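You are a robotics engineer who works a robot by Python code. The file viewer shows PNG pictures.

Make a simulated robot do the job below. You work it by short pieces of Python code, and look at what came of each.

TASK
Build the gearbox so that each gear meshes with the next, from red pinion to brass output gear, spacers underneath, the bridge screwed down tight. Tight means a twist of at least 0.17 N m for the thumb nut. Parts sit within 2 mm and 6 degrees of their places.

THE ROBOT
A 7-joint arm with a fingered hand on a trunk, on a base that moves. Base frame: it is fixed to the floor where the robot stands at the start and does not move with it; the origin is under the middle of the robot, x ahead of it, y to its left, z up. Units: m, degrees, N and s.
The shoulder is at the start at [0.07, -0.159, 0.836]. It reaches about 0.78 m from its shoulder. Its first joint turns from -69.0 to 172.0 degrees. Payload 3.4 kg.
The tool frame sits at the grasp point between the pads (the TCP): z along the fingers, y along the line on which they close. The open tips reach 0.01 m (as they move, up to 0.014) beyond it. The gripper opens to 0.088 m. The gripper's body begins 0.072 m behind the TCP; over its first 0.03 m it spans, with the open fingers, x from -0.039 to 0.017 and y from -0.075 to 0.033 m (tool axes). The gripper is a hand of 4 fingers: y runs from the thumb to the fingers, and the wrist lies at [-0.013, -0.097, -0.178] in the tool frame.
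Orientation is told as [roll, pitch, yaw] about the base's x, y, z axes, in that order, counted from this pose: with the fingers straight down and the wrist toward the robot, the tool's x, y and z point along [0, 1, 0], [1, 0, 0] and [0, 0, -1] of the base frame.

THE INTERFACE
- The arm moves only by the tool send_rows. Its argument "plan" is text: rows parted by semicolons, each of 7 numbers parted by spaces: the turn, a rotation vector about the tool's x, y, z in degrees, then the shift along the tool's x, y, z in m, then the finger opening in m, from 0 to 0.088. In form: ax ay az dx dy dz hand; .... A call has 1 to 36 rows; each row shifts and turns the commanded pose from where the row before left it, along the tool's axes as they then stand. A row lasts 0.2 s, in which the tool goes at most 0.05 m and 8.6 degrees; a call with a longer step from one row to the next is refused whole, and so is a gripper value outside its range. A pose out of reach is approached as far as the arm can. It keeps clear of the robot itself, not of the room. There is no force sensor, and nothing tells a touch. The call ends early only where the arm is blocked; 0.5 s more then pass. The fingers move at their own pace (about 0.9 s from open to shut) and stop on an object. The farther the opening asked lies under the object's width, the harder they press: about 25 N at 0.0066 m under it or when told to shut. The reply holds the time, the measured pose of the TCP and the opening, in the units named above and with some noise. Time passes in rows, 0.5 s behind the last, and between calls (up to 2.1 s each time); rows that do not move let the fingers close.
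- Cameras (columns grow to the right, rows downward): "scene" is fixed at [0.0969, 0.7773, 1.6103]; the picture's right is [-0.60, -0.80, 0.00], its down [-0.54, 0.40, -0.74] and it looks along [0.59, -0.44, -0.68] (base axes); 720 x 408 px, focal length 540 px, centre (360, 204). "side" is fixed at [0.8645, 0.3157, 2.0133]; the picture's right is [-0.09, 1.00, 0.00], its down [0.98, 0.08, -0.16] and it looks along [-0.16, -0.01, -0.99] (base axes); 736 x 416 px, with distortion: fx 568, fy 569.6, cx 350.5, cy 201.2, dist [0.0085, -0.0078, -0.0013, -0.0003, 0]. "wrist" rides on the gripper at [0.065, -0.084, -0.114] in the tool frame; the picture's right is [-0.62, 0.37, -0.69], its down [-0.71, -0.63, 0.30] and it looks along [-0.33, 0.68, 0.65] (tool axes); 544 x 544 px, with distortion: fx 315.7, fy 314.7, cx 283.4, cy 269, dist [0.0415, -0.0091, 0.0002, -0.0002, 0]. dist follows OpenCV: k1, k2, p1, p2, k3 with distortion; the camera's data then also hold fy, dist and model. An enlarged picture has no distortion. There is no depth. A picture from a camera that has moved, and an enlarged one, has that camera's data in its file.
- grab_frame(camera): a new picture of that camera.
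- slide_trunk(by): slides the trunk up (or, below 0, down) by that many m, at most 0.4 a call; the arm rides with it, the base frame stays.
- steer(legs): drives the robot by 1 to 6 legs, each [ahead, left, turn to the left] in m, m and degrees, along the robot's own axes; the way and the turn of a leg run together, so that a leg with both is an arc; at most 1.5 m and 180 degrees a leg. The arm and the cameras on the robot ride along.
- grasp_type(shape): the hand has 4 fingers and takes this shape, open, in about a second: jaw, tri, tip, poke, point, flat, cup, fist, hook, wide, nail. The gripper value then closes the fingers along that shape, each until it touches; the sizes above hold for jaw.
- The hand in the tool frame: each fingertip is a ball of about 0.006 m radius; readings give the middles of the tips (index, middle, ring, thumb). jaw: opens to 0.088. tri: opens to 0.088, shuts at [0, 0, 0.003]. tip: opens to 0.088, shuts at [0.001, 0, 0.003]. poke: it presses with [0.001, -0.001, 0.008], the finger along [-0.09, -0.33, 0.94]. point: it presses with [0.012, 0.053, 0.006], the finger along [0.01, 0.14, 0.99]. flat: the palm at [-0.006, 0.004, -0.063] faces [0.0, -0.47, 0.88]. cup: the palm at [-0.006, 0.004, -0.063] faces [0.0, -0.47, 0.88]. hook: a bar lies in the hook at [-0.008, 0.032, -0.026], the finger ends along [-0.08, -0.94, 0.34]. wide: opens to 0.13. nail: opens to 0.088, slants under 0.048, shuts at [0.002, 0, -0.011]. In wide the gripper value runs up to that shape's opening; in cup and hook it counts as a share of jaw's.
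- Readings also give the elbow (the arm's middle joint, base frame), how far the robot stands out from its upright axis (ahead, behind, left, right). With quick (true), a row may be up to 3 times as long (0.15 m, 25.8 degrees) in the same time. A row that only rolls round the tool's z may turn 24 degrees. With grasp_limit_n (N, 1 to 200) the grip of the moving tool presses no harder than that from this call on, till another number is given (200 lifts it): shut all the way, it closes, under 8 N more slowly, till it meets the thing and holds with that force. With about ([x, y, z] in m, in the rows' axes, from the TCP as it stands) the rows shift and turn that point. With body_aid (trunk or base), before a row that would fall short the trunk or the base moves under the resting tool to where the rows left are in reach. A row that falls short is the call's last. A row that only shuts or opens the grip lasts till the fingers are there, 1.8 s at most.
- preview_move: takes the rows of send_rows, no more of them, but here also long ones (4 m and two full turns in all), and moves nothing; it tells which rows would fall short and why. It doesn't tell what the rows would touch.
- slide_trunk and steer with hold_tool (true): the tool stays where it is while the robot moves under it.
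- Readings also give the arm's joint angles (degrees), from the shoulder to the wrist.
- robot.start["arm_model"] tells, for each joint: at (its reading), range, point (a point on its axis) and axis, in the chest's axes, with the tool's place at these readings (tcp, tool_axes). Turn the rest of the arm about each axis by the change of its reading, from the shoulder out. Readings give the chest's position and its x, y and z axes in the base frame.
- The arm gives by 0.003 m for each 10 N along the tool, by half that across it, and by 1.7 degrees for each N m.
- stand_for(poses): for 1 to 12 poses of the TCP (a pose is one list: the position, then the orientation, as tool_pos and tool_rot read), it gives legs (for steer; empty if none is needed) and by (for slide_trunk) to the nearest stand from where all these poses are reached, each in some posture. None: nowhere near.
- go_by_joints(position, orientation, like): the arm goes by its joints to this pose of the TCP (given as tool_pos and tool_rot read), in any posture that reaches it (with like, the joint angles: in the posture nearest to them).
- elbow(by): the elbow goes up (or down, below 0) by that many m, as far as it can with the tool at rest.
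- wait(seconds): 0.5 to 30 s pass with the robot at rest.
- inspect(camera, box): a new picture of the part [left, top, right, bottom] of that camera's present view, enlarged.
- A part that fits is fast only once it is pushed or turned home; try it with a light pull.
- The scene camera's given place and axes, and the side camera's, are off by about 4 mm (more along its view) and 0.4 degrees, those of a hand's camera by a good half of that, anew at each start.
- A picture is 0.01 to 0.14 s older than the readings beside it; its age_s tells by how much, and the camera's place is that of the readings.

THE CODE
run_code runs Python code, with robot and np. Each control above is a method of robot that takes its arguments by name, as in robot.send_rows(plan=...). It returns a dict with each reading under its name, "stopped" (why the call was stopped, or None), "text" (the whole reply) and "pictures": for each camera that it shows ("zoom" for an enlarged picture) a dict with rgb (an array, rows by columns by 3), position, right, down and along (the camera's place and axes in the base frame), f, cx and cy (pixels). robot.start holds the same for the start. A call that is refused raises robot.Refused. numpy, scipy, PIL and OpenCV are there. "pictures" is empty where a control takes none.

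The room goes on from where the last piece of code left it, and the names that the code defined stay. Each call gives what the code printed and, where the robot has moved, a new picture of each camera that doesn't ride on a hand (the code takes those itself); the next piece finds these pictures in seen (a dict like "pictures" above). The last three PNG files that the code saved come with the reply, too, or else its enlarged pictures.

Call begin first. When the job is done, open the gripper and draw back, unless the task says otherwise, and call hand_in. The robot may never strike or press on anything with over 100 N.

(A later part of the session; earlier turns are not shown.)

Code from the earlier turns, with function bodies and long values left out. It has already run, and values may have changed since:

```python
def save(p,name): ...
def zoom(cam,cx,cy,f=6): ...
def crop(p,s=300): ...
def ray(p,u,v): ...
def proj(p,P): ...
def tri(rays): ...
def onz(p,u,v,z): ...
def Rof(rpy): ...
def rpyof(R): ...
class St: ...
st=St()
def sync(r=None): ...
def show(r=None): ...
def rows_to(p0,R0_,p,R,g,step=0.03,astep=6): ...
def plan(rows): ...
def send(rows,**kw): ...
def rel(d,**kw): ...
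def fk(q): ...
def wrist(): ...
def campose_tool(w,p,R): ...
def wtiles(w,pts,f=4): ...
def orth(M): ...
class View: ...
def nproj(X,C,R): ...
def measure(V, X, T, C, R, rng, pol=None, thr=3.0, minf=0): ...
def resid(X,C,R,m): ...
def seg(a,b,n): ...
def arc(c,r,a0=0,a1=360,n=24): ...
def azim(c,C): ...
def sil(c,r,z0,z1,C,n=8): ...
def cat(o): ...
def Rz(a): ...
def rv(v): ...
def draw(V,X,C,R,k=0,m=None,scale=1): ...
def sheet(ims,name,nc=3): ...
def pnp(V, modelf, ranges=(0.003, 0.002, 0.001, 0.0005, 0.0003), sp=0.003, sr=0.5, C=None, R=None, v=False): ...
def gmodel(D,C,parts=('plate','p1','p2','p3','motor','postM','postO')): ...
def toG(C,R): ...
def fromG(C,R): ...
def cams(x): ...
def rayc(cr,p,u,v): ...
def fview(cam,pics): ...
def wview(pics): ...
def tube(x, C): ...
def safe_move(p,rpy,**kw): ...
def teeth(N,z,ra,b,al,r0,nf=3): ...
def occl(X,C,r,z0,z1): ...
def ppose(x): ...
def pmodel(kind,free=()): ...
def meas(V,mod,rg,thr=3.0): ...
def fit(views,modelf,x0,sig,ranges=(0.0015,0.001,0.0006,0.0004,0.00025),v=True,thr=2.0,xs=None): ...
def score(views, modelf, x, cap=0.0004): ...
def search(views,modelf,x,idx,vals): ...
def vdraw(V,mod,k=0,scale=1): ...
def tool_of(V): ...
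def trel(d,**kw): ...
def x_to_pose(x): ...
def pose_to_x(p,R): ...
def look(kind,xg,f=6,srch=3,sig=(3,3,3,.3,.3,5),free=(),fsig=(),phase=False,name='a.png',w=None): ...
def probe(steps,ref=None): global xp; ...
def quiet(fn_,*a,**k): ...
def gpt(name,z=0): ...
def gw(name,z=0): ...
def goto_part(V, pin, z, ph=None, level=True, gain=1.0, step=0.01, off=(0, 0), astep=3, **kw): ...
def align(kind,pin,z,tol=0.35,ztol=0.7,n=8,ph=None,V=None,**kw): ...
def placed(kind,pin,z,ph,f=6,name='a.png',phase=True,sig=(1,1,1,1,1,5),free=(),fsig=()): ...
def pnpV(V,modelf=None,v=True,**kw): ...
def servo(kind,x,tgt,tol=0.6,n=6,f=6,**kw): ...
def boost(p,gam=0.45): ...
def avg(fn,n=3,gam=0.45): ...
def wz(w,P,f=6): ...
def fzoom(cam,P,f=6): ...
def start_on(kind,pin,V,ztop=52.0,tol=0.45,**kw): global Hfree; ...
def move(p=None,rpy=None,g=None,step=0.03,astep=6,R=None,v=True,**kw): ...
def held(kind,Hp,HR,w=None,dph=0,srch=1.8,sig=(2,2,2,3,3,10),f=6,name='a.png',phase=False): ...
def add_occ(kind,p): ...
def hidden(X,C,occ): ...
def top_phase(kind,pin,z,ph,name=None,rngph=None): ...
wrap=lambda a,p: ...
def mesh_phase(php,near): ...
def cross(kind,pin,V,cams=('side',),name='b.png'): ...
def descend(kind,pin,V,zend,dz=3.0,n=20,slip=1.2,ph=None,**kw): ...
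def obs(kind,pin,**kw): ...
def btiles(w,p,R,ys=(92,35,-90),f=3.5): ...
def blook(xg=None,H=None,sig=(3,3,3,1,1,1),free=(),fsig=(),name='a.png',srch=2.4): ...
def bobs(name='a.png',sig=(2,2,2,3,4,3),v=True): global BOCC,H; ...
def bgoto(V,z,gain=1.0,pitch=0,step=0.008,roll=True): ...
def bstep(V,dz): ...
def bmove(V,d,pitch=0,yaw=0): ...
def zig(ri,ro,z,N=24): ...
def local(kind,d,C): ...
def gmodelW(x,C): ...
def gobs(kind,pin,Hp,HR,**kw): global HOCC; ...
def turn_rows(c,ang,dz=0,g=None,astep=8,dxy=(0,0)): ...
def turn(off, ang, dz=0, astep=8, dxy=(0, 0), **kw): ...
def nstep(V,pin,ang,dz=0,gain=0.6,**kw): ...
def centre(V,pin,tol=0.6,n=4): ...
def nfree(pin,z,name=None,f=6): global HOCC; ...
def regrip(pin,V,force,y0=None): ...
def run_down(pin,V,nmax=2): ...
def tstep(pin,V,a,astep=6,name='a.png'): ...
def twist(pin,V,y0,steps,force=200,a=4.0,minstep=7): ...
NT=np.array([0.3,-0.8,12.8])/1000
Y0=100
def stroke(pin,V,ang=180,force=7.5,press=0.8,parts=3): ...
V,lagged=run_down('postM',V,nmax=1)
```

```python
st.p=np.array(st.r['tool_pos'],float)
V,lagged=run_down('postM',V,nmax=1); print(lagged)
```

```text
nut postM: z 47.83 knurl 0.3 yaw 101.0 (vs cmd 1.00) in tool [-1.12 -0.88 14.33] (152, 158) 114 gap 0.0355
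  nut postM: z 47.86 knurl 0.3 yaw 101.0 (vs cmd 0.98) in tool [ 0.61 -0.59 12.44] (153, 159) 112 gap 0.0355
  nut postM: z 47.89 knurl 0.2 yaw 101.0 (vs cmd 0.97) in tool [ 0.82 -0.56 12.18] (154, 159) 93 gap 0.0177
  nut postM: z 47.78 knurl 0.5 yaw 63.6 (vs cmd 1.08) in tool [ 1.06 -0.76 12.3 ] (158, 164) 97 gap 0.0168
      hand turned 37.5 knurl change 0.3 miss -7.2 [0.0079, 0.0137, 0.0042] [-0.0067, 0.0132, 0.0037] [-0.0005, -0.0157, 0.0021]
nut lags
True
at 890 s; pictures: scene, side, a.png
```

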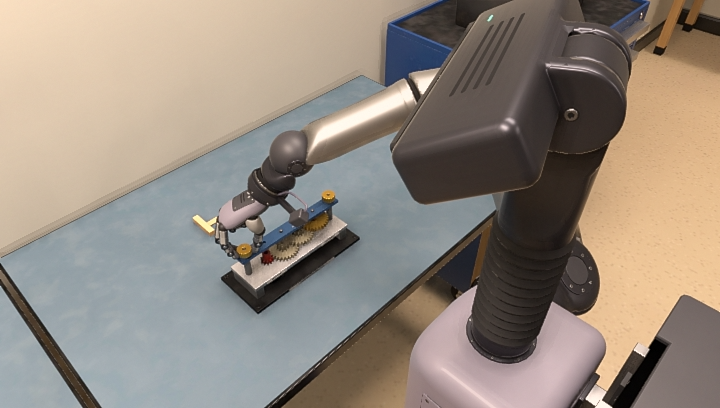

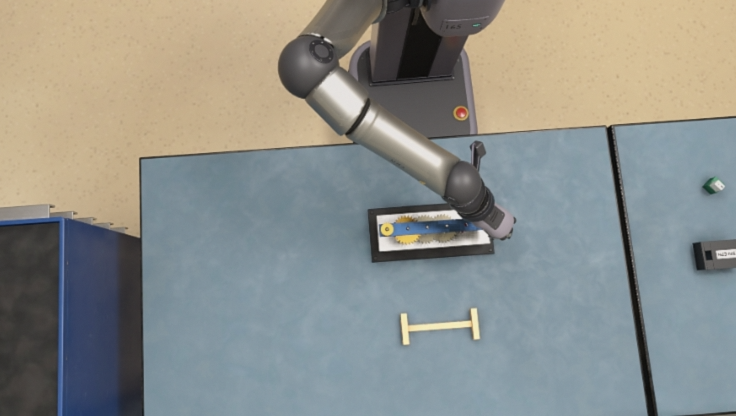

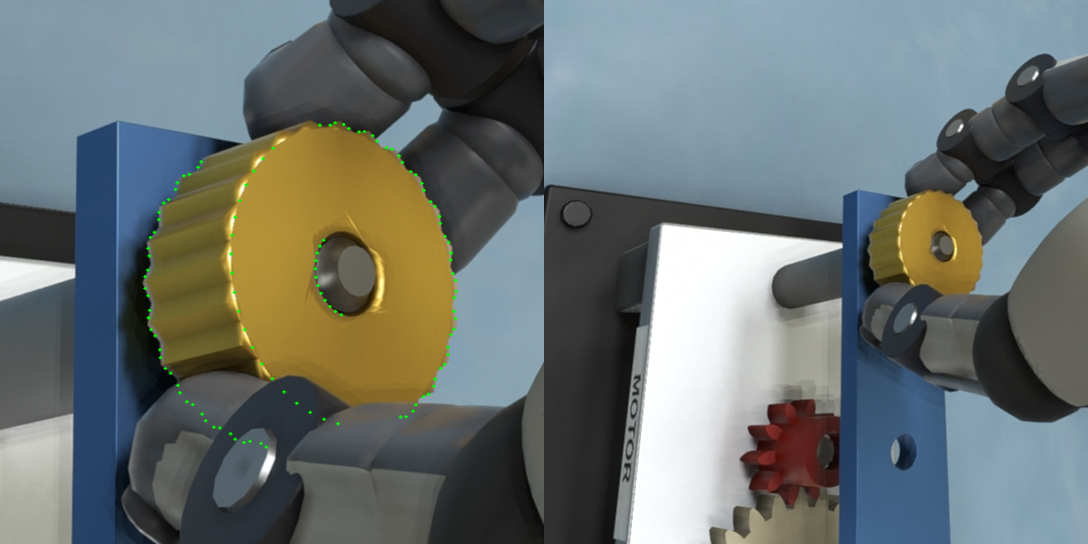

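```python
for i in range(5):
    V=tstep('postM',V,5,astep=2.5)
    if V.dk>-0.5 and i>=1: break
```

```text
nut postM: z 47.78 knurl 11.1 yaw 58.5 (vs cmd 0.98) in tool [ 1.32 -1.   12.27] (148, 168) 96 gap 0.0167
      hand turned 5 knurl change -4.4 miss 0.6 [0.0079, 0.0137, 0.0042] [-0.0067, 0.0132, 0.0037] [-0.001, -0.017, 0.0013]
  nut postM: z 47.75 knurl 6.9 yaw 53.6 (vs cmd 1.10) in tool [ 0.7  -1.1  12.05] (153, 168) 94 gap 0.0168
      hand turned 5 knurl change -4.2 miss 0.8 [0.0086, 0.0135, 0.0029] [-0.0067, 0.0132, 0.0037] [0.0001, -0.0176, 0.0032]
  nut postM: z 47.80 knurl 4.9 yaw 48.7 (vs cmd 1.17) in tool [ 0.21 -0.96 12.1 ] (153, 175) 91 gap 0.0169
      hand turned 5 knurl change -2.1 miss 2.9 [0.0086, 0.0135, 0.0029] [-0.0067, 0.0132, 0.0037] [-0.0009, -0.016, 0.0019]
  nut postM: z 47.75 knurl 14.2 yaw 43.8 (vs cmd 1.34) in tool [ 0.3  -1.07 12.24] (160, 177) 90 gap 0.0173
      hand turned 5 knurl change -5.6 miss -0.6 [0.0086, 0.0135, 0.0029] [-0.0079, 0.0141, 0.0031] [0.0007, -0.0175, 0.0031]
  nut postM: z 47.82 knurl 12.3 yaw 38.7 (vs cmd 1.17) in tool [-0.89 -1.05 12.47] (167, 175) 85 gap 0.0167
      hand turned 5 knurl change -1.9 miss 3.1 [0.0083, 0.0134, 0.0027] [-0.0079, 0.0141, 0.0031] [0.0026, -0.0167, 0.0035]
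at 895 s; pictures: scene, side, a.png
```

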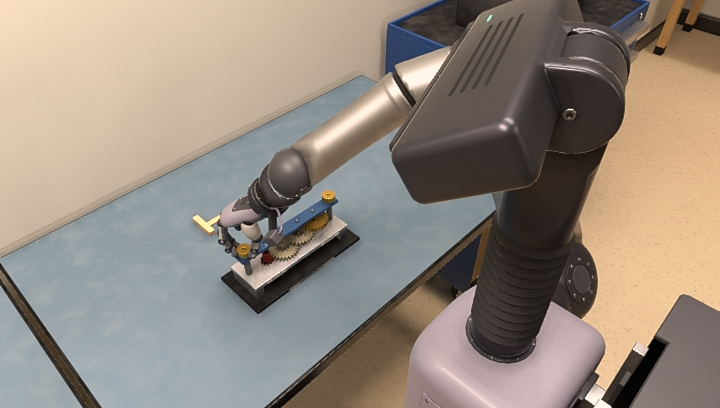

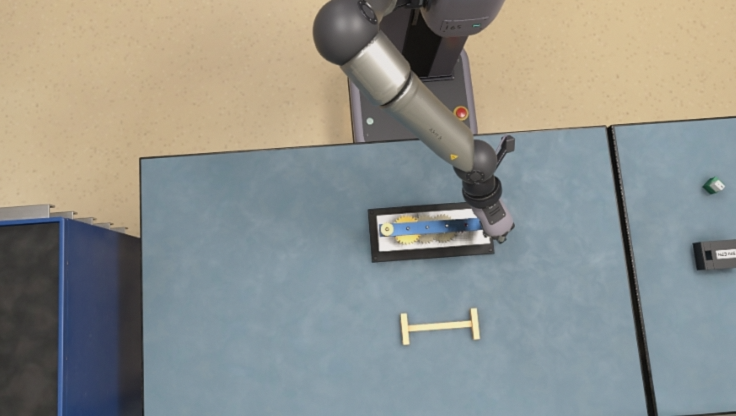

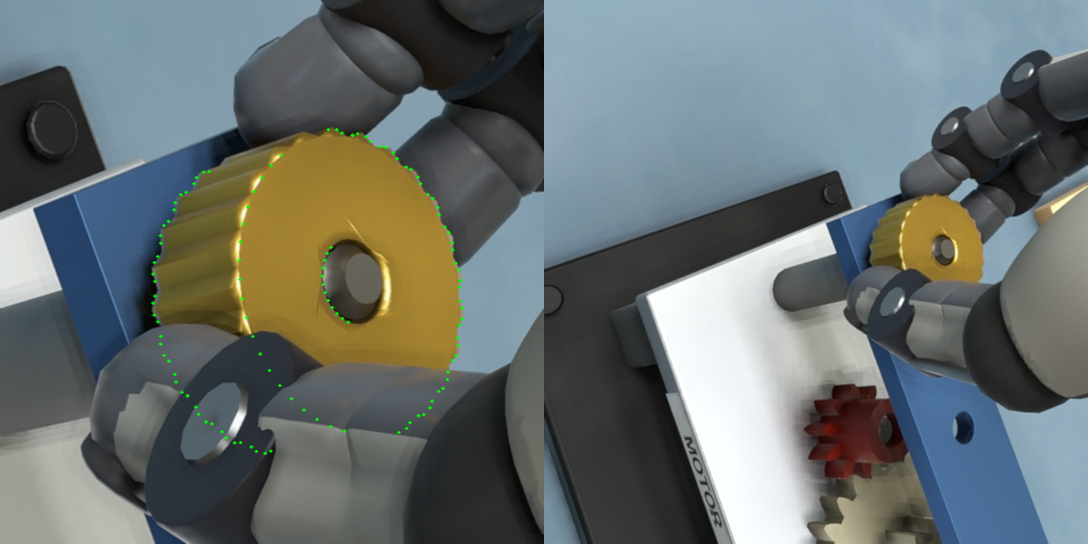

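```python
for i in range(4):
    V=tstep('postM',V,5,astep=2.5)
    if V.dk>-0.7 or abs(st.r['fingertips'][3][0])>0.0055: break
```

```text
nut postM: z 47.88 knurl 12.2 yaw 33.9 (vs cmd 1.41) in tool [-1.45 -1.14 12.41] (192, 200) 84 gap 0.0173
      hand turned 5 knurl change -0.1 miss 4.9 [0.0083, 0.0134, 0.0027] [-0.0079, 0.0141, 0.0031] [0.0011, -0.0158, 0.0029]
at 896 s; pictures: scene, side, a.png
```

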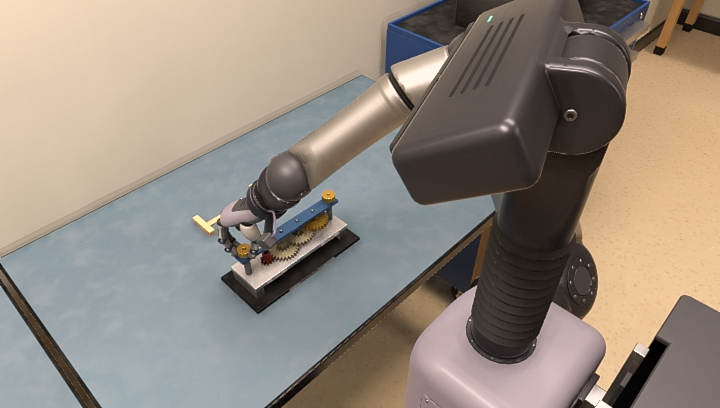

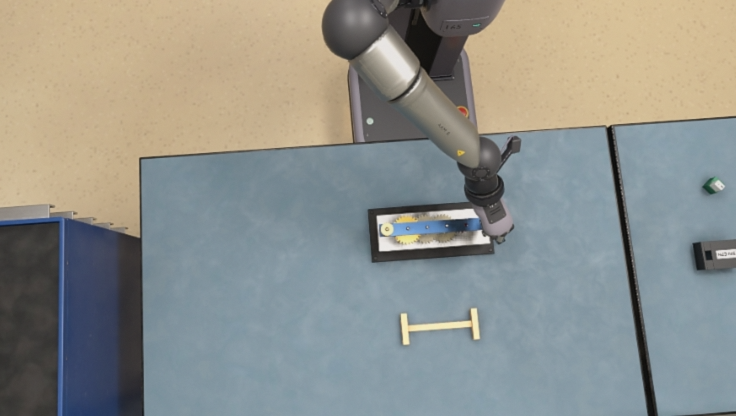

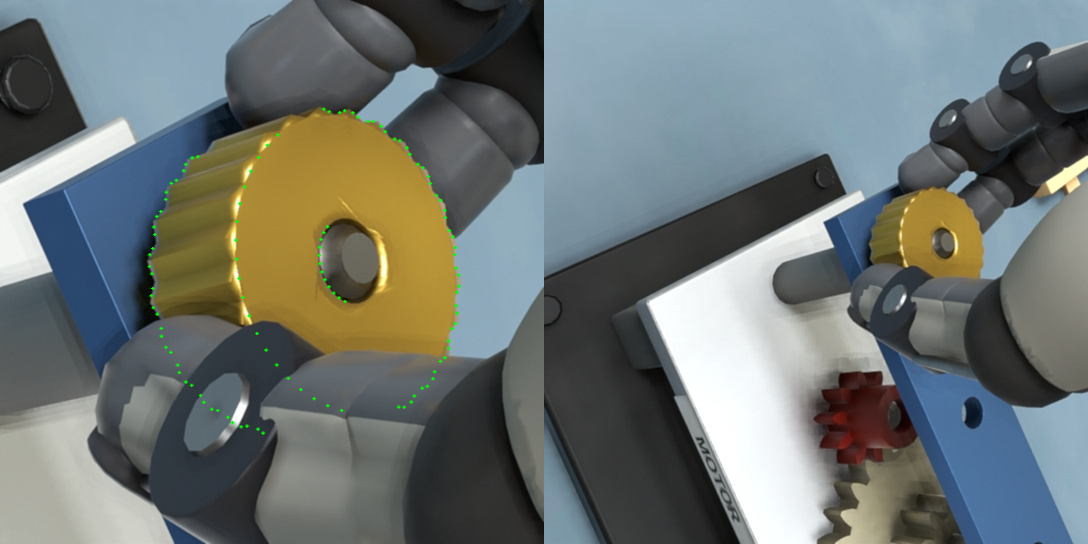

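```python
NT=np.array([0.45,-1.0,11.6])/1000; LG=0.5
st.p=np.array(st.r['tool_pos'],float)
V=twist('postM',V,80,8)
```

```text
nut postM: z 47.75 knurl 13.0 yaw 81.0 (vs cmd 0.96) in tool [ 0.14 -0.97 12.36] (150, 157) 116 gap 0.0361
  nut postM: z 47.71 knurl 12.9 yaw 80.9 (vs cmd 0.90) in tool [ 0.23 -0.93 12.24] (150, 158) 116 gap 0.0361
  nut postM: z 47.73 knurl 12.9 yaw 80.9 (vs cmd 0.88) in tool [ 0.21 -0.82 11.75] (150, 156) 116 gap 0.0361
  nut postM: z 47.76 knurl 12.8 yaw 80.9 (vs cmd 0.91) in tool [ 0.2  -0.24 10.86] (153, 161) 91 gap 0.0153
     step 0: nut -0.4 dyaw 1.17 thumb [-0.0016, -0.0142, 0.0023] gap 0.0149 in tool [-0.1 -0.2 11. ]
     step 1: nut -0.1 dyaw 1.44 thumb [-0.0018, -0.0156, 0.0018] gap 0.0142 in tool [-0.6 -0.4 10.9]
     step 2: nut -3.6 dyaw 1.30 thumb [-0.0018, -0.0156, 0.0018] gap 0.0141 in tool [-0.3 -0.5 11. ]
     step 3: nut -6.7 dyaw 1.34 thumb [-0.0003, -0.0151, 0.0015] gap 0.0143 in tool [-0.3 -0.6 10.8]
     step 4: nut -4.2 dyaw 1.55 thumb [-0.0003, -0.0151, 0.0015] gap 0.0143 in tool [-0.1 -0.7 10.8]
     step 5: nut -3.9 dyaw 1.21 thumb [0.0004, -0.016, 0.0024] gap 0.0143 in tool [ 0.2 -0.8 10.7]
     step 6: nut -2.5 dyaw 1.74 thumb [-0.0007, -0.0163, 0.0017] gap 0.0141 in tool [ 0.4 -0.9 10.9]
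     step 7: nut 0.0 dyaw 1.41 thumb [-0.0032, -0.0158, 0.0024] gap 0.014 in tool [-0.5 -1.4 10.8]
  => nut turned -20.5; spring-back yaw 0.38 deg = 0.23 Nm; shift on release [-2.28  2.38 -0.89] z 47.82 knurl 7.3
at 912 s; pictures: scene, side, a.png
```

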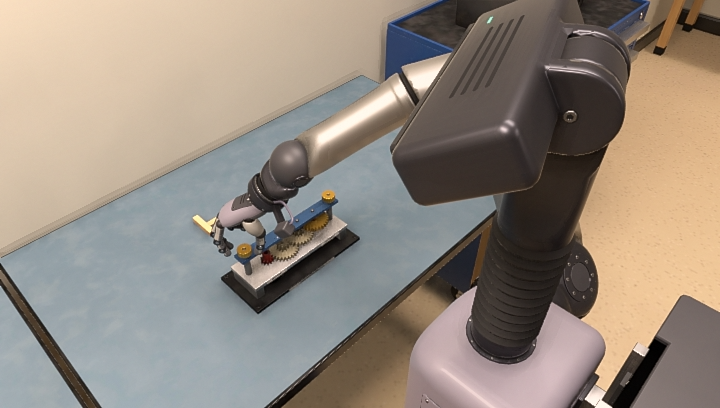

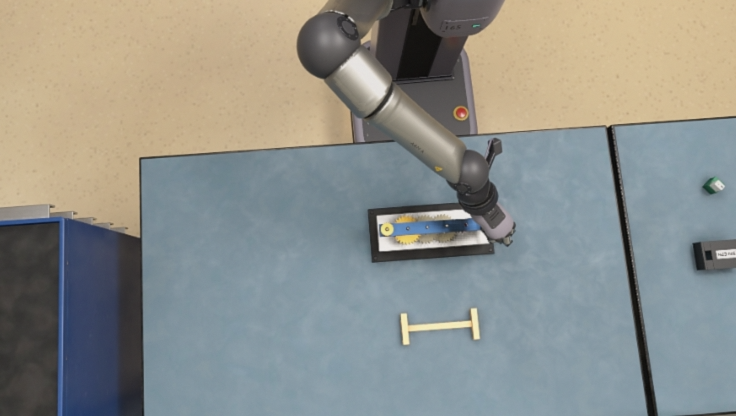

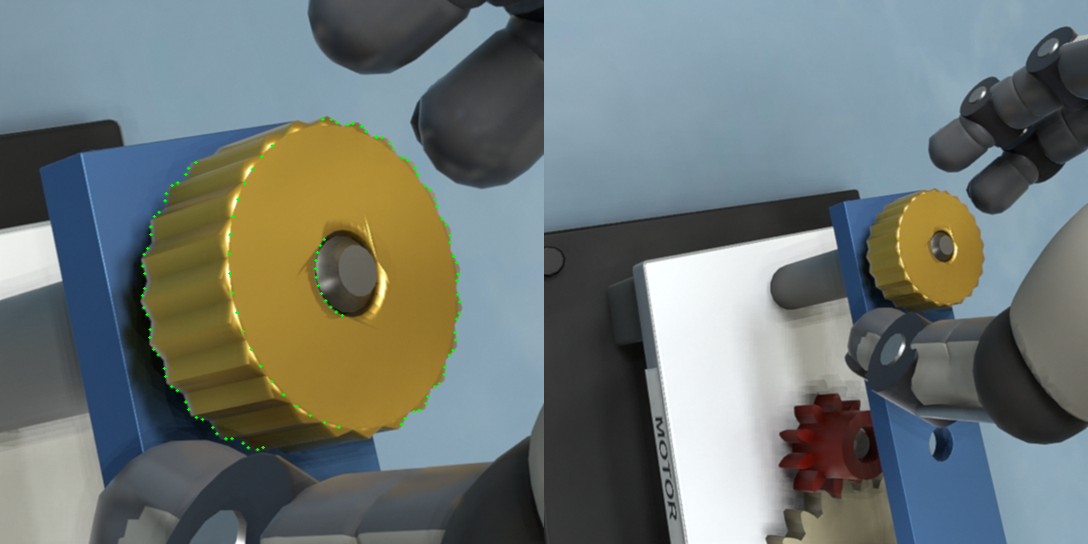

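```python
st.p=np.array(st.r['tool_pos'],float)
V=twist('postM',V,80,9)
```

```text
nut postM: z 47.67 knurl 7.3 yaw 81.2 (vs cmd 1.18) in tool [ 2.43 -2.79 10.92] (144, 149) 115 gap 0.0369
  nut postM: z 47.69 knurl 7.2 yaw 81.1 (vs cmd 1.12) in tool [ 0.67 -1.27 11.46] (145, 153) 116 gap 0.0369
  nut postM: z 47.78 knurl 7.3 yaw 81.1 (vs cmd 1.12) in tool [ 1.46 -1.07 11.64] (154, 160) 96 gap 0.0176
     step 0: nut -0.0 dyaw 1.16 thumb [-0.0003, -0.0164, 0.0018] gap 0.0174 in tool [ 1.5 -1.1 11.7]
     step 1: nut -0.2 dyaw 1.13 thumb [-0.0038, -0.0158, 0.0018] gap 0.0161 in tool [ 0.4 -1.2 11.5]
     step 2: nut -0.3 dyaw 1.34 thumb [-0.0038, -0.0158, 0.0018] gap 0.0149 in tool [ 1.3 -1.4 11.6]
     step 3: nut -1.2 dyaw 1.44 thumb [-0.0038, -0.0158, 0.0018] gap 0.015 in tool [ 1.4 -1.4 11.6]
     step 4: nut -4.4 dyaw 1.62 thumb [-0.0024, -0.016, 0.0019] gap 0.0151 in tool [ 1.7 -1.2 11.6]
     step 5: nut -2.5 dyaw 1.14 thumb [0.0046, -0.0152, 0.0017] gap 0.0158 in tool [ 0.1 -0.8 11.4]
     step 6: nut 0.9 dyaw 0.87 thumb [0.0121, 0.0103, -0.006] gap 0.0066 in tool [-1.6 -7.1 10.5]
thumb slipping
Traceback (most recent call last):
  File "code114", line 3, in <module>
    V=twist('postM',V,80,9)
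  File "code97", line 10, in twist
    if th[1]>-0.008: raise RuntimeError('popped')
                     ^^^^^^^^^^^^^^^^^^^^^^^^^^^^
RuntimeError: popped
at 923 s; pictures: scene, side, a.png
```

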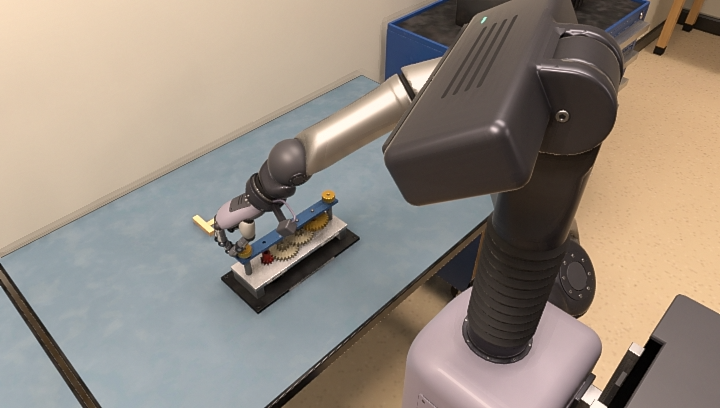

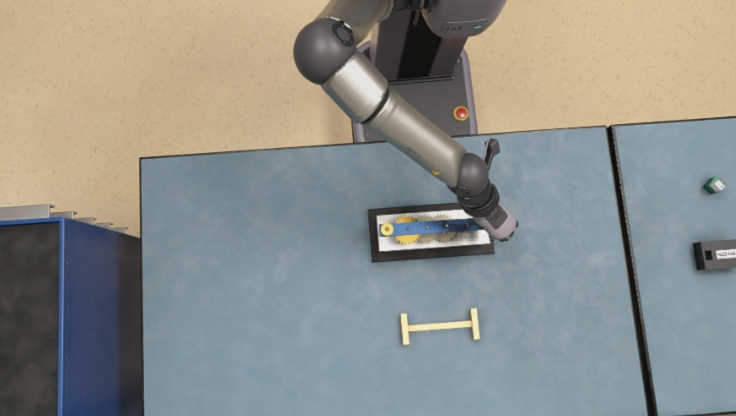

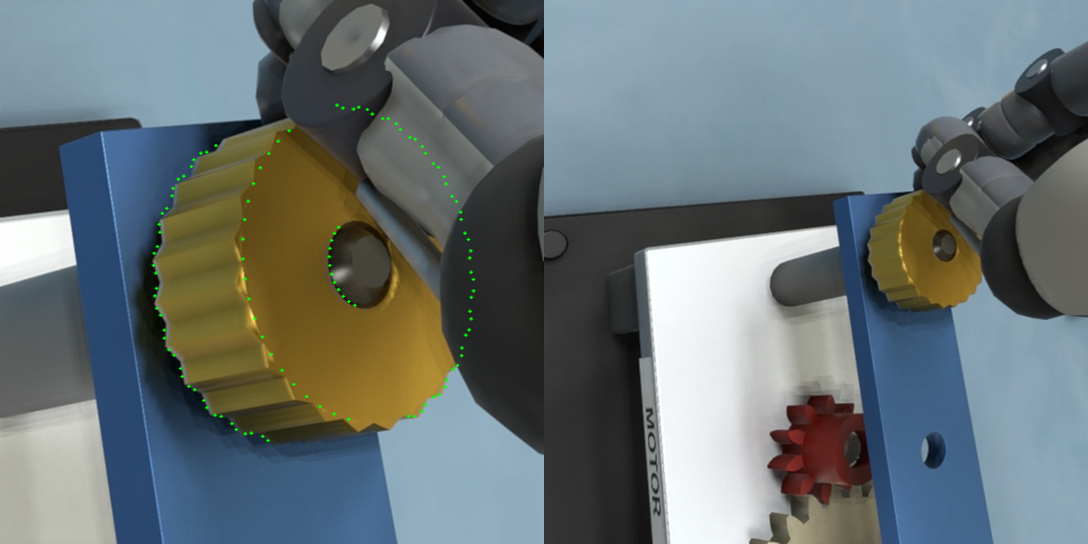

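```python
print(st.r['text'])
st.p=np.array(st.r['tool_pos'],float)
rel([0,0,0.022],step=0.006,v=False)
move(g=0.038,v=False); st.r=robot.wait(seconds=0.6); print(st.r['text'])
V=nfree('postM',47.7,name='a.png')
```

```text
time: 922.4
tool_pos: [0.707, 0.5724, 0.9494]
tool_rot: [0.2, -0.5, 53.3]
finger_gap: 0.0066
shape: tri
fingertips: [[0.0042, 0.0081, 0.0028], [-0.0112, 0.0074, 0.0017], [-0.0212, -0.0021, -0.0555], [0.0121, 0.0103, -0.006]]
joint angles: [134.6, 27.3, 44.0, 108.4, -72.9, -25.9, 26.0]
elbow: [0.523, 0.2511, 1.2525]
joints allow a turn about the tool's z of: [110.0, -160.0]
trunk travel left (down, up): [-0.708, 0.132]
robot x, y, heading: [0.213, 0.4703, 9.9]
stands out: [0.548, 0.258, 0.247, 0.34]
chest position: [0.2177, 0.4718, 1.0833]
chest axes: [[0.9849, 0.1732, -0.0028], [-0.1732, 0.9849, -0.0015], [0.0025, 0.0019, 1.0]]
time: 925.9
tool_pos: [0.7039, 0.5669, 0.9704]
tool_rot: [0.2, -0.2, 52.9]
finger_gap: 0.0371
shape: tri
fingertips: [[0.008, 0.0251, 0.003], [-0.0073, 0.0254, 0.003], [-0.0211, -0.0062, -0.0464], [-0.0002, -0.0259, 0.0023]]
joint angles: [136.1, 28.8, 46.1, 107.8, -69.2, -29.8, 22.8]
elbow: [0.5214, 0.244, 1.2525]
trunk travel left (down, up): [-0.708, 0.132]
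robot x, y, heading: [0.213, 0.4702, 9.9]
stands out: [0.548, 0.259, 0.247, 0.349]
chest position: [0.2165, 0.4689, 1.0841]
chest axes: [[0.9849, 0.1731, -0.0007], [-0.1731, 0.9849, 0.0009], [0.0008, -0.0008, 1.0]]
  nut postM: z 47.65 knurl 14.8 yaw 53.1 (vs cmd 1.08) in tool [-1.04 -1.08 33.32] (156, 172) 108 gap 0.0371
at 926 s; pictures: scene, side, a.png
```

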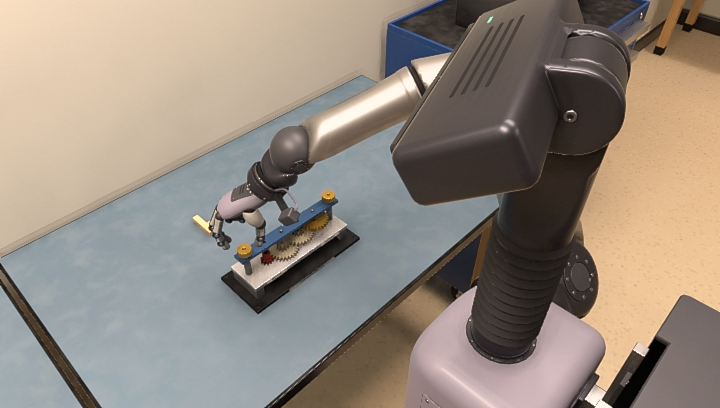

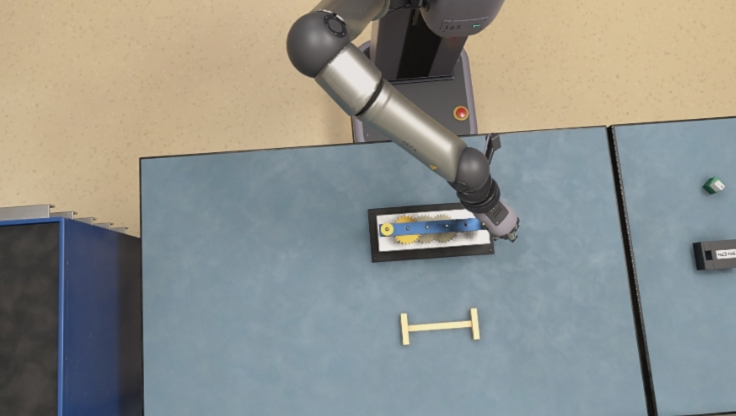

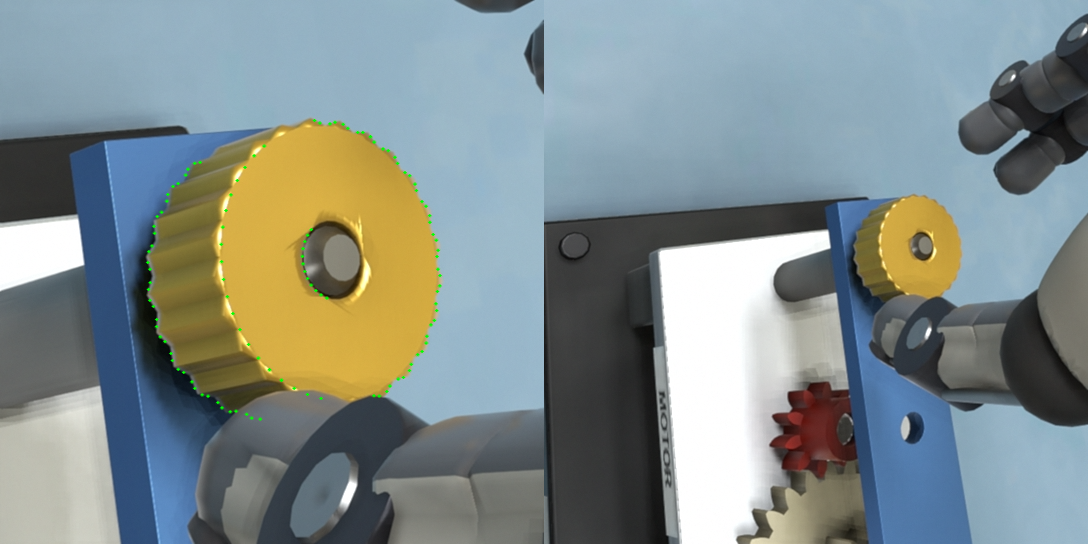

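```python
def twist2(pin,V,y0,steps,force=200,a=3.0):
    V=regrip(pin,V,force,y0=y0);tot=0;hist=[];thmin=st.r['fingertips'][3][0];dy=[]
    for i in range(steps):
        V=quiet(tstep,pin,V,a,astep=1.5);tot+=V.dk;hist.append(V.dk);th=st.r['fingertips'][3];thmin=min(thmin,th[0]);dy.append(V.dyaw)
        print(f'     step {i}: nut {V.dk:.1f} dyaw {V.dyaw:.2f} rot',st.r['tool_rot'][2],'thumb',th,'gap',st.r['finger_gap'],'in tool',(V.pt*1000).round(1))
        if th[1]>-0.012 or th[2]<-0.0005 or abs(th[0])>0.006 or th[0]>max(thmin+0.0035,0.0015): print('thumb slipping');break
        if tot<-3 and V.dk>-0.3 and i>=7: print('stalled');break
    A=V
    if th[1]>-0.008: raise RuntimeError('popped')
    move(g=0.036,v=False);st.r=robot.wait(seconds=0.5);V=quiet(nfree,pin,V.e[2],name='a.png')
    d=A.tR.T@(V.tp-A.tp)*1000
    print(f'  => nut turned {tot+wrap(V.kn-A.kn,15):.1f}; spring-back yaw {A.yaw-V.yaw:.2f} deg = {(A.yaw-V.yaw)/1.7:.2f} Nm; peak {(max(dy)-V.dyaw)/1.7:.2f}; shift on release',d.round(2),'z',round(V.e[2],2),'knurl',round(V.kn,1))
    return V
NT=np.array([0.0,-0.8,11.3])/1000
st.p=np.array(st.r['tool_pos'],float)
turn(np.array([V.pt[0],V.pt[1],0]),85-rpyof(st.R)[2],astep=8)
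V=nfree('postM',47.7)
e=V.pt-NT; trel(np.array([e[0],e[1],e[2]-0.006]),v=False,step=0.004); V=nfree('postM',47.7); V=centre(V,'postM')
V=twist2('postM',V,85,11)
```

```text
nut postM: z 47.59 knurl 14.8 yaw 86.0 (vs cmd 1.04) in tool [-0.71  0.54 34.29] (159, 165) 116 gap 0.0371
  nut postM: z 47.69 knurl 14.9 yaw 86.1 (vs cmd 1.13) in tool [ 0.57 -1.55 15.44] (152, 159) 117 gap 0.0371
  nut postM: z 47.66 knurl 14.9 yaw 86.2 (vs cmd 1.16) in tool [-0.77 -1.02 13.63] (149, 157) 118 gap 0.0371
  nut postM: z 47.70 knurl 14.9 yaw 86.2 (vs cmd 1.16) in tool [ 0.14 -1.63 11.63] (144, 150) 116 gap 0.0371
  nut postM: z 47.71 knurl 14.9 yaw 86.2 (vs cmd 1.16) in tool [-0.22 -0.8  10.76] (145, 153) 118 gap 0.0371
  nut postM: z 47.75 knurl 14.9 yaw 86.2 (vs cmd 1.16) in tool [-0.24 -0.56 10.71] (147, 157) 116 gap 0.036
  nut postM: z 47.73 knurl 0.0 yaw 86.0 (vs cmd 0.97) in tool [ 1.17 -0.49 10.19] (153, 162) 89 gap 0.0149
     step 0: nut 0.0 dyaw 1.14 rot 83.1 thumb [0.0008, -0.0149, 0.002] gap 0.0147 in tool [ 0.7 -0.5 10.3]
     step 1: nut -0.2 dyaw 1.12 rot 80.1 thumb [-0.0011, -0.015, 0.0019] gap 0.0145 in tool [-0.6 -0.2 10.2]
     step 2: nut -0.3 dyaw 1.39 rot 77.3 thumb [-0.0019, -0.0149, 0.0017] gap 0.0141 in tool [-0.8 -0.1 10.2]
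     step 3: nut -0.0 dyaw 1.10 rot 74.0 thumb [-0.0019, -0.0149, 0.0017] gap 0.0133 in tool [ 0.1 -0.5 10.4]
     step 4: nut -1.0 dyaw 1.26 rot 71.1 thumb [-0.0018, -0.0162, 0.001] gap 0.0132 in tool [-0.8 -0.6 10.4]
     step 5: nut -3.8 dyaw 1.42 rot 68.5 thumb [-0.0007, -0.0154, 0.0018] gap 0.0132 in tool [-0.3 -0.8 10.3]
     step 6: nut -5.7 dyaw 1.26 rot 65.3 thumb [-0.0006, -0.0162, 0.0023] gap 0.0132 in tool [-0.  -0.8 10.4]
     step 7: nut -1.6 dyaw 1.55 rot 62.4 thumb [-0.0006, -0.0162, 0.0023] gap 0.0133 in tool [-0.4 -0.7 10.5]
     step 8: nut -3.1 dyaw 1.34 rot 59.3 thumb [-0.0006, -0.0162, 0.0023] gap 0.0132 in tool [-0.3 -0.9 10.4]
     step 9: nut -2.5 dyaw 1.49 rot 56.6 thumb [-0.0006, -0.0162, 0.0023] gap 0.0132 in tool [-0.4 -0.8 10.4]
     step 10: nut -1.5 dyaw 0.91 rot 53.3 thumb [0.0128, 0.007, -0.007] gap 0.0091 in tool [ 0.  -7.4  9.8]
thumb slipping
Traceback (most recent call last):
  File "code116", line 20, in <module>
    V=twist2('postM',V,85,11)
  File "code116", line 10, in twist2
    if th[1]>-0.008: raise RuntimeError('popped')
                     ^^^^^^^^^^^^^^^^^^^^^^^^^^^^
RuntimeError: popped
at 944 s; pictures: scene, side, a.png
```

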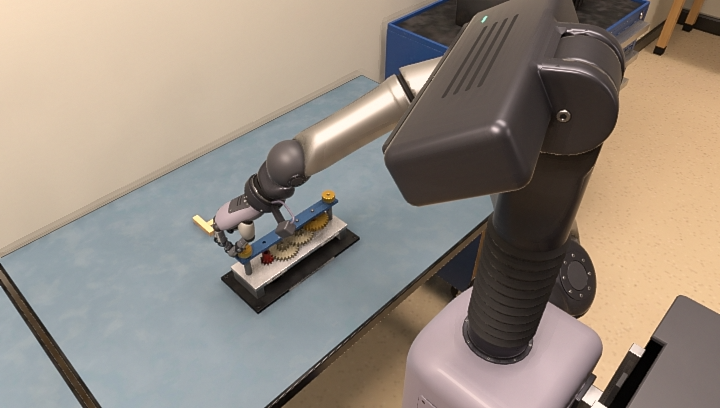

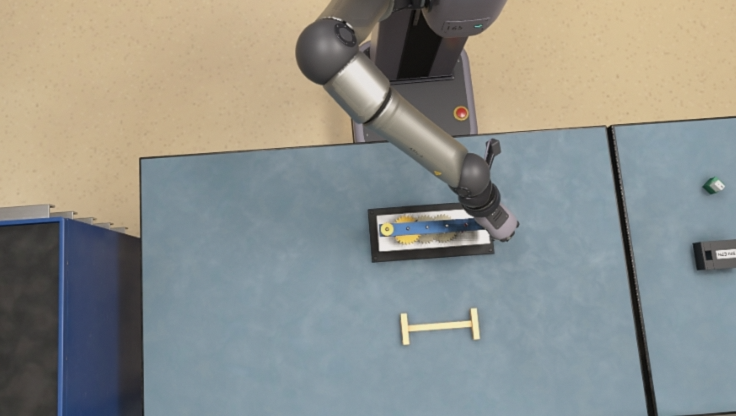

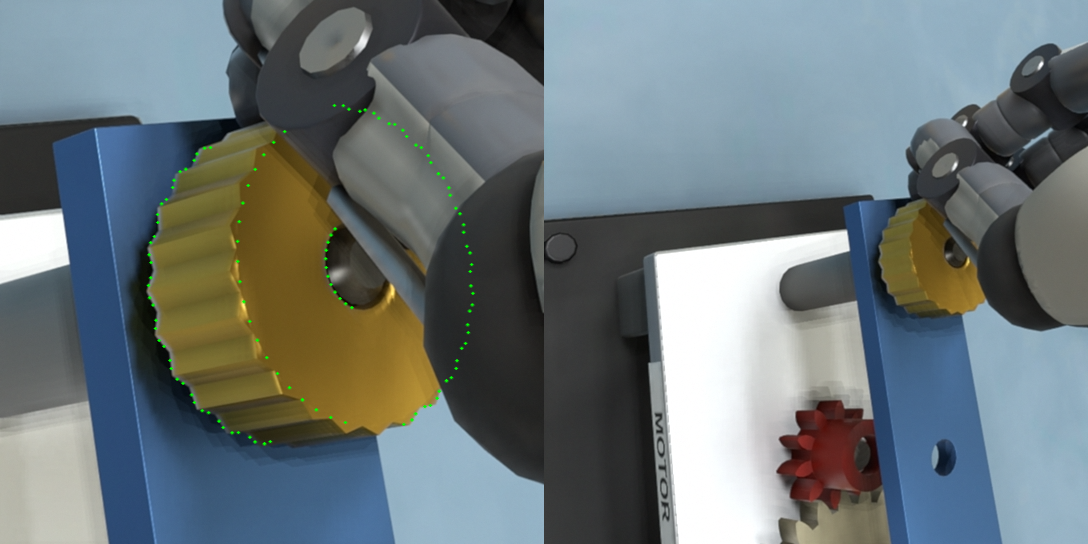

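```python
st.p=np.array(st.r['tool_pos'],float)
rel([0,0,0.022],step=0.006,v=False)
move(g=0.038,v=False); st.r=robot.wait(seconds=0.6)
V=nfree('postM',47.7,name='a.png')
st.p=np.array(st.r['tool_pos'],float)
rel([0,0,0.03],step=0.01)
print(gw('postO',47.6),gw('postM',47.6),st.p)
```

```text
nut postM: z 47.72 knurl 10.5 yaw 53.2 (vs cmd 1.21) in tool [-0.08 -1.94 32.92] (155, 171) 108 gap 0.0377
t 948.3 pos [0.7053, 0.5668, 1.0011] rot [-0.1, 0.0, 53.0] gap 0.0377 | cmd [0.705  0.5665 1.0011] [ 0.  0. 52.] | q [137.7, 29.8, 49.1, 106.0, -65.0, -34.6, 19.3] elb [0.5128, 0.2382, 1.2575] stop None
[0.7361 0.3756 0.9369] [0.7056 0.5652 0.9369] [0.705  0.5665 1.0011]
at 948 s; pictures: scene, side, a.png
```

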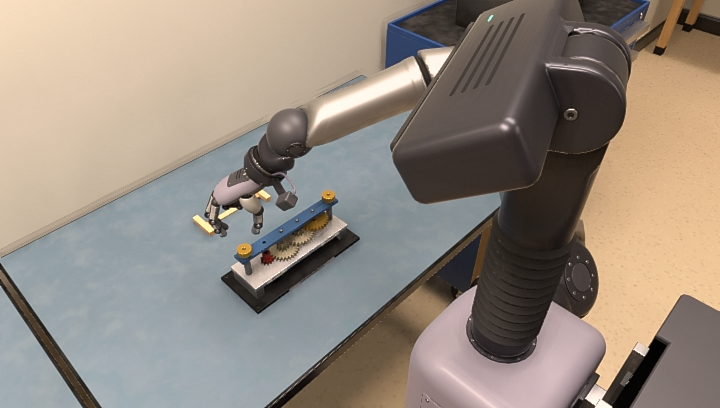

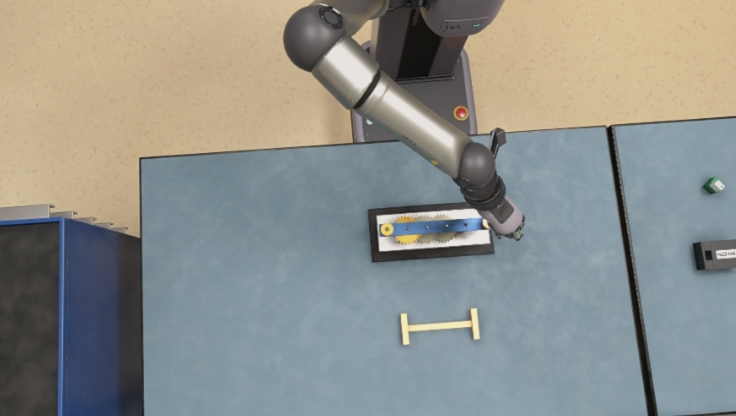

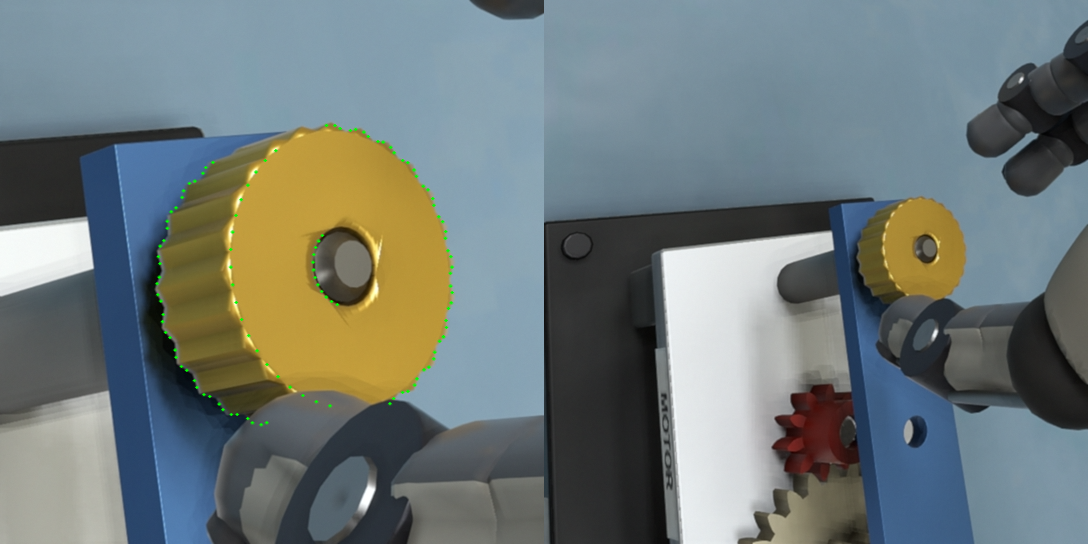

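```python
pO=gw('postO',47.6)
safe_move([pO[0],pO[1],1.0],[0,0,60],step=0.02)
rel([0,0,-0.028],step=0.007,v=False)
V=nfree('postO',47.6,name='a.png')
```

```text
t 950.7 pos [0.7404, 0.3764, 0.9979] rot [-0.1, -0.3, 60.8] gap 0.0377 | cmd [0.7361 0.3756 1.    ] [ 0.  0. 60.] | q [135.7, 62.8, 49.5, 102.4, -56.9, -52.7, -23.9] elb [0.466, 0.1077, 1.1772] stop None
  nut postO: z 47.74 knurl 1.4 yaw 60.7 (vs cmd 0.69) in tool [ 3.77 -1.43 33.74] (363, 408) 116 gap 0.0377
at 952 s; pictures: scene, side, a.png
```

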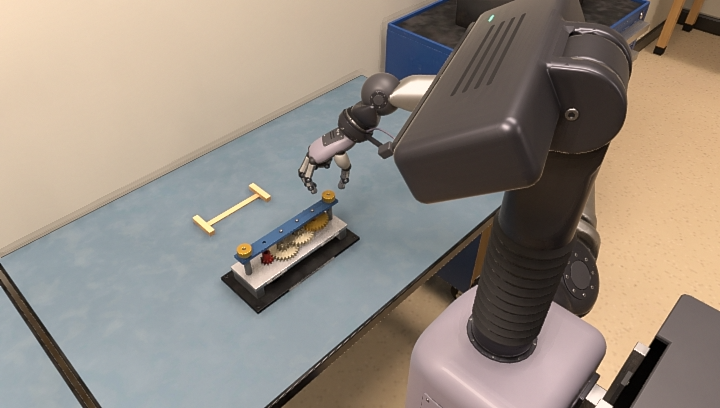

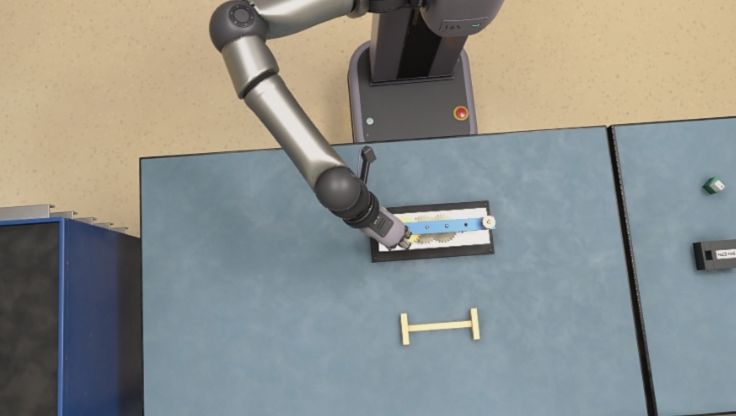

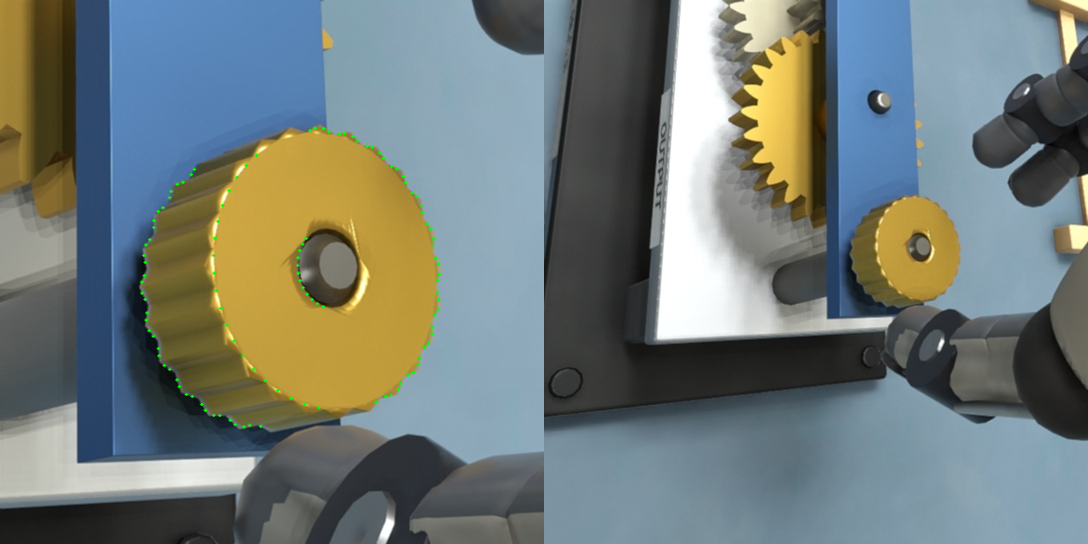

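```python
NT=np.array([-0.2,-0.7,11.0])/1000
st.p=np.array(st.r['tool_pos'],float)
e=V.pt-NT; trel(np.array([e[0],e[1],0.004]),v=False,step=0.004); V=nfree('postO',47.7)
e=V.pt-NT; trel(np.array([e[0],e[1],e[2]-0.004]),v=False,step=0.004); V=nfree('postO',47.7); V=centre(V,'postO')
V=twist2('postO',V,60,9)
```

```text
nut postO: z 47.60 knurl 1.4 yaw 60.7 (vs cmd 0.72) in tool [ 0.01 -1.55 29.36] (351, 396) 111 gap 0.0377
  nut postO: z 47.68 knurl 1.4 yaw 60.7 (vs cmd 0.65) in tool [-1.29 -0.1  14.48] (359, 392) 116 gap 0.0377
  nut postO: z 47.60 knurl 1.5 yaw 60.8 (vs cmd 0.77) in tool [ 0.41 -0.79 11.72] (349, 394) 116 gap 0.0377
  nut postO: z 47.66 knurl 1.4 yaw 60.7 (vs cmd 0.72) in tool [ 0.53 -0.83 11.69] (352, 396) 116 gap 0.0377
  nut postO: z 47.66 knurl 1.4 yaw 60.7 (vs cmd 0.73) in tool [-0.24 -0.68 11.02] (353, 391) 116 gap 0.0377
  nut postO: z 47.71 knurl 1.4 yaw 60.7 (vs cmd 0.72) in tool [-0.45 -0.6  10.91] (357, 395) 116 gap 0.0375
  nut postO: z 47.77 knurl 1.3 yaw 60.7 (vs cmd 0.71) in tool [-0.38 -0.36 10.71] (357, 393) 90 gap 0.0153
     step 0: nut -0.2 dyaw 1.20 rot 58.1 thumb [-0.0013, -0.0156, 0.0021] gap 0.0152 in tool [-0.9 -0.7 10.8]
     step 1: nut -0.2 dyaw 1.21 rot 55.2 thumb [0.0018, -0.0149, 0.0016] gap 0.015 in tool [-2.4 -1.  10.7]
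     step 2: nut -0.2 dyaw 1.34 rot 52.4 thumb [0.0018, -0.0149, 0.0016] gap 0.0151 in tool [-2.2 -0.8 10.6]
     step 3: nut 0.1 dyaw 1.44 rot 49.4 thumb [-0.0008, -0.0162, 0.0017] gap 0.0145 in tool [-1.8 -0.9 10.6]
     step 4: nut 0.2 dyaw 1.14 rot 46.1 thumb [-0.0008, -0.0162, 0.0017] gap 0.0142 in tool [-0.8 -0.9 11. ]
     step 5: nut -0.0 dyaw 1.33 rot 43.3 thumb [-0.0016, -0.0156, 0.0013] gap 0.0141 in tool [-1.1 -0.8 11. ]
     step 6: nut 0.0 dyaw 1.11 rot 40.2 thumb [-0.0022, -0.0154, 0.0015] gap 0.0141 in tool [-1.1 -0.6 11.2]
     step 7: nut -0.1 dyaw 1.10 rot 37.0 thumb [-0.0022, -0.0154, 0.0015] gap 0.0142 in tool [-1.3 -0.7 10.9]
     step 8: nut -0.2 dyaw 1.40 rot 34.4 thumb [-0.0027, -0.016, 0.0023] gap 0.0143 in tool [-0.5 -0.8 10.7]
  => nut turned -0.2; spring-back yaw 0.44 deg = 0.26 Nm; peak 0.29; shift on release [-5.18  1.33  0.57] z 47.63 knurl 1.1
at 968 s; pictures: scene, side, a.png
```

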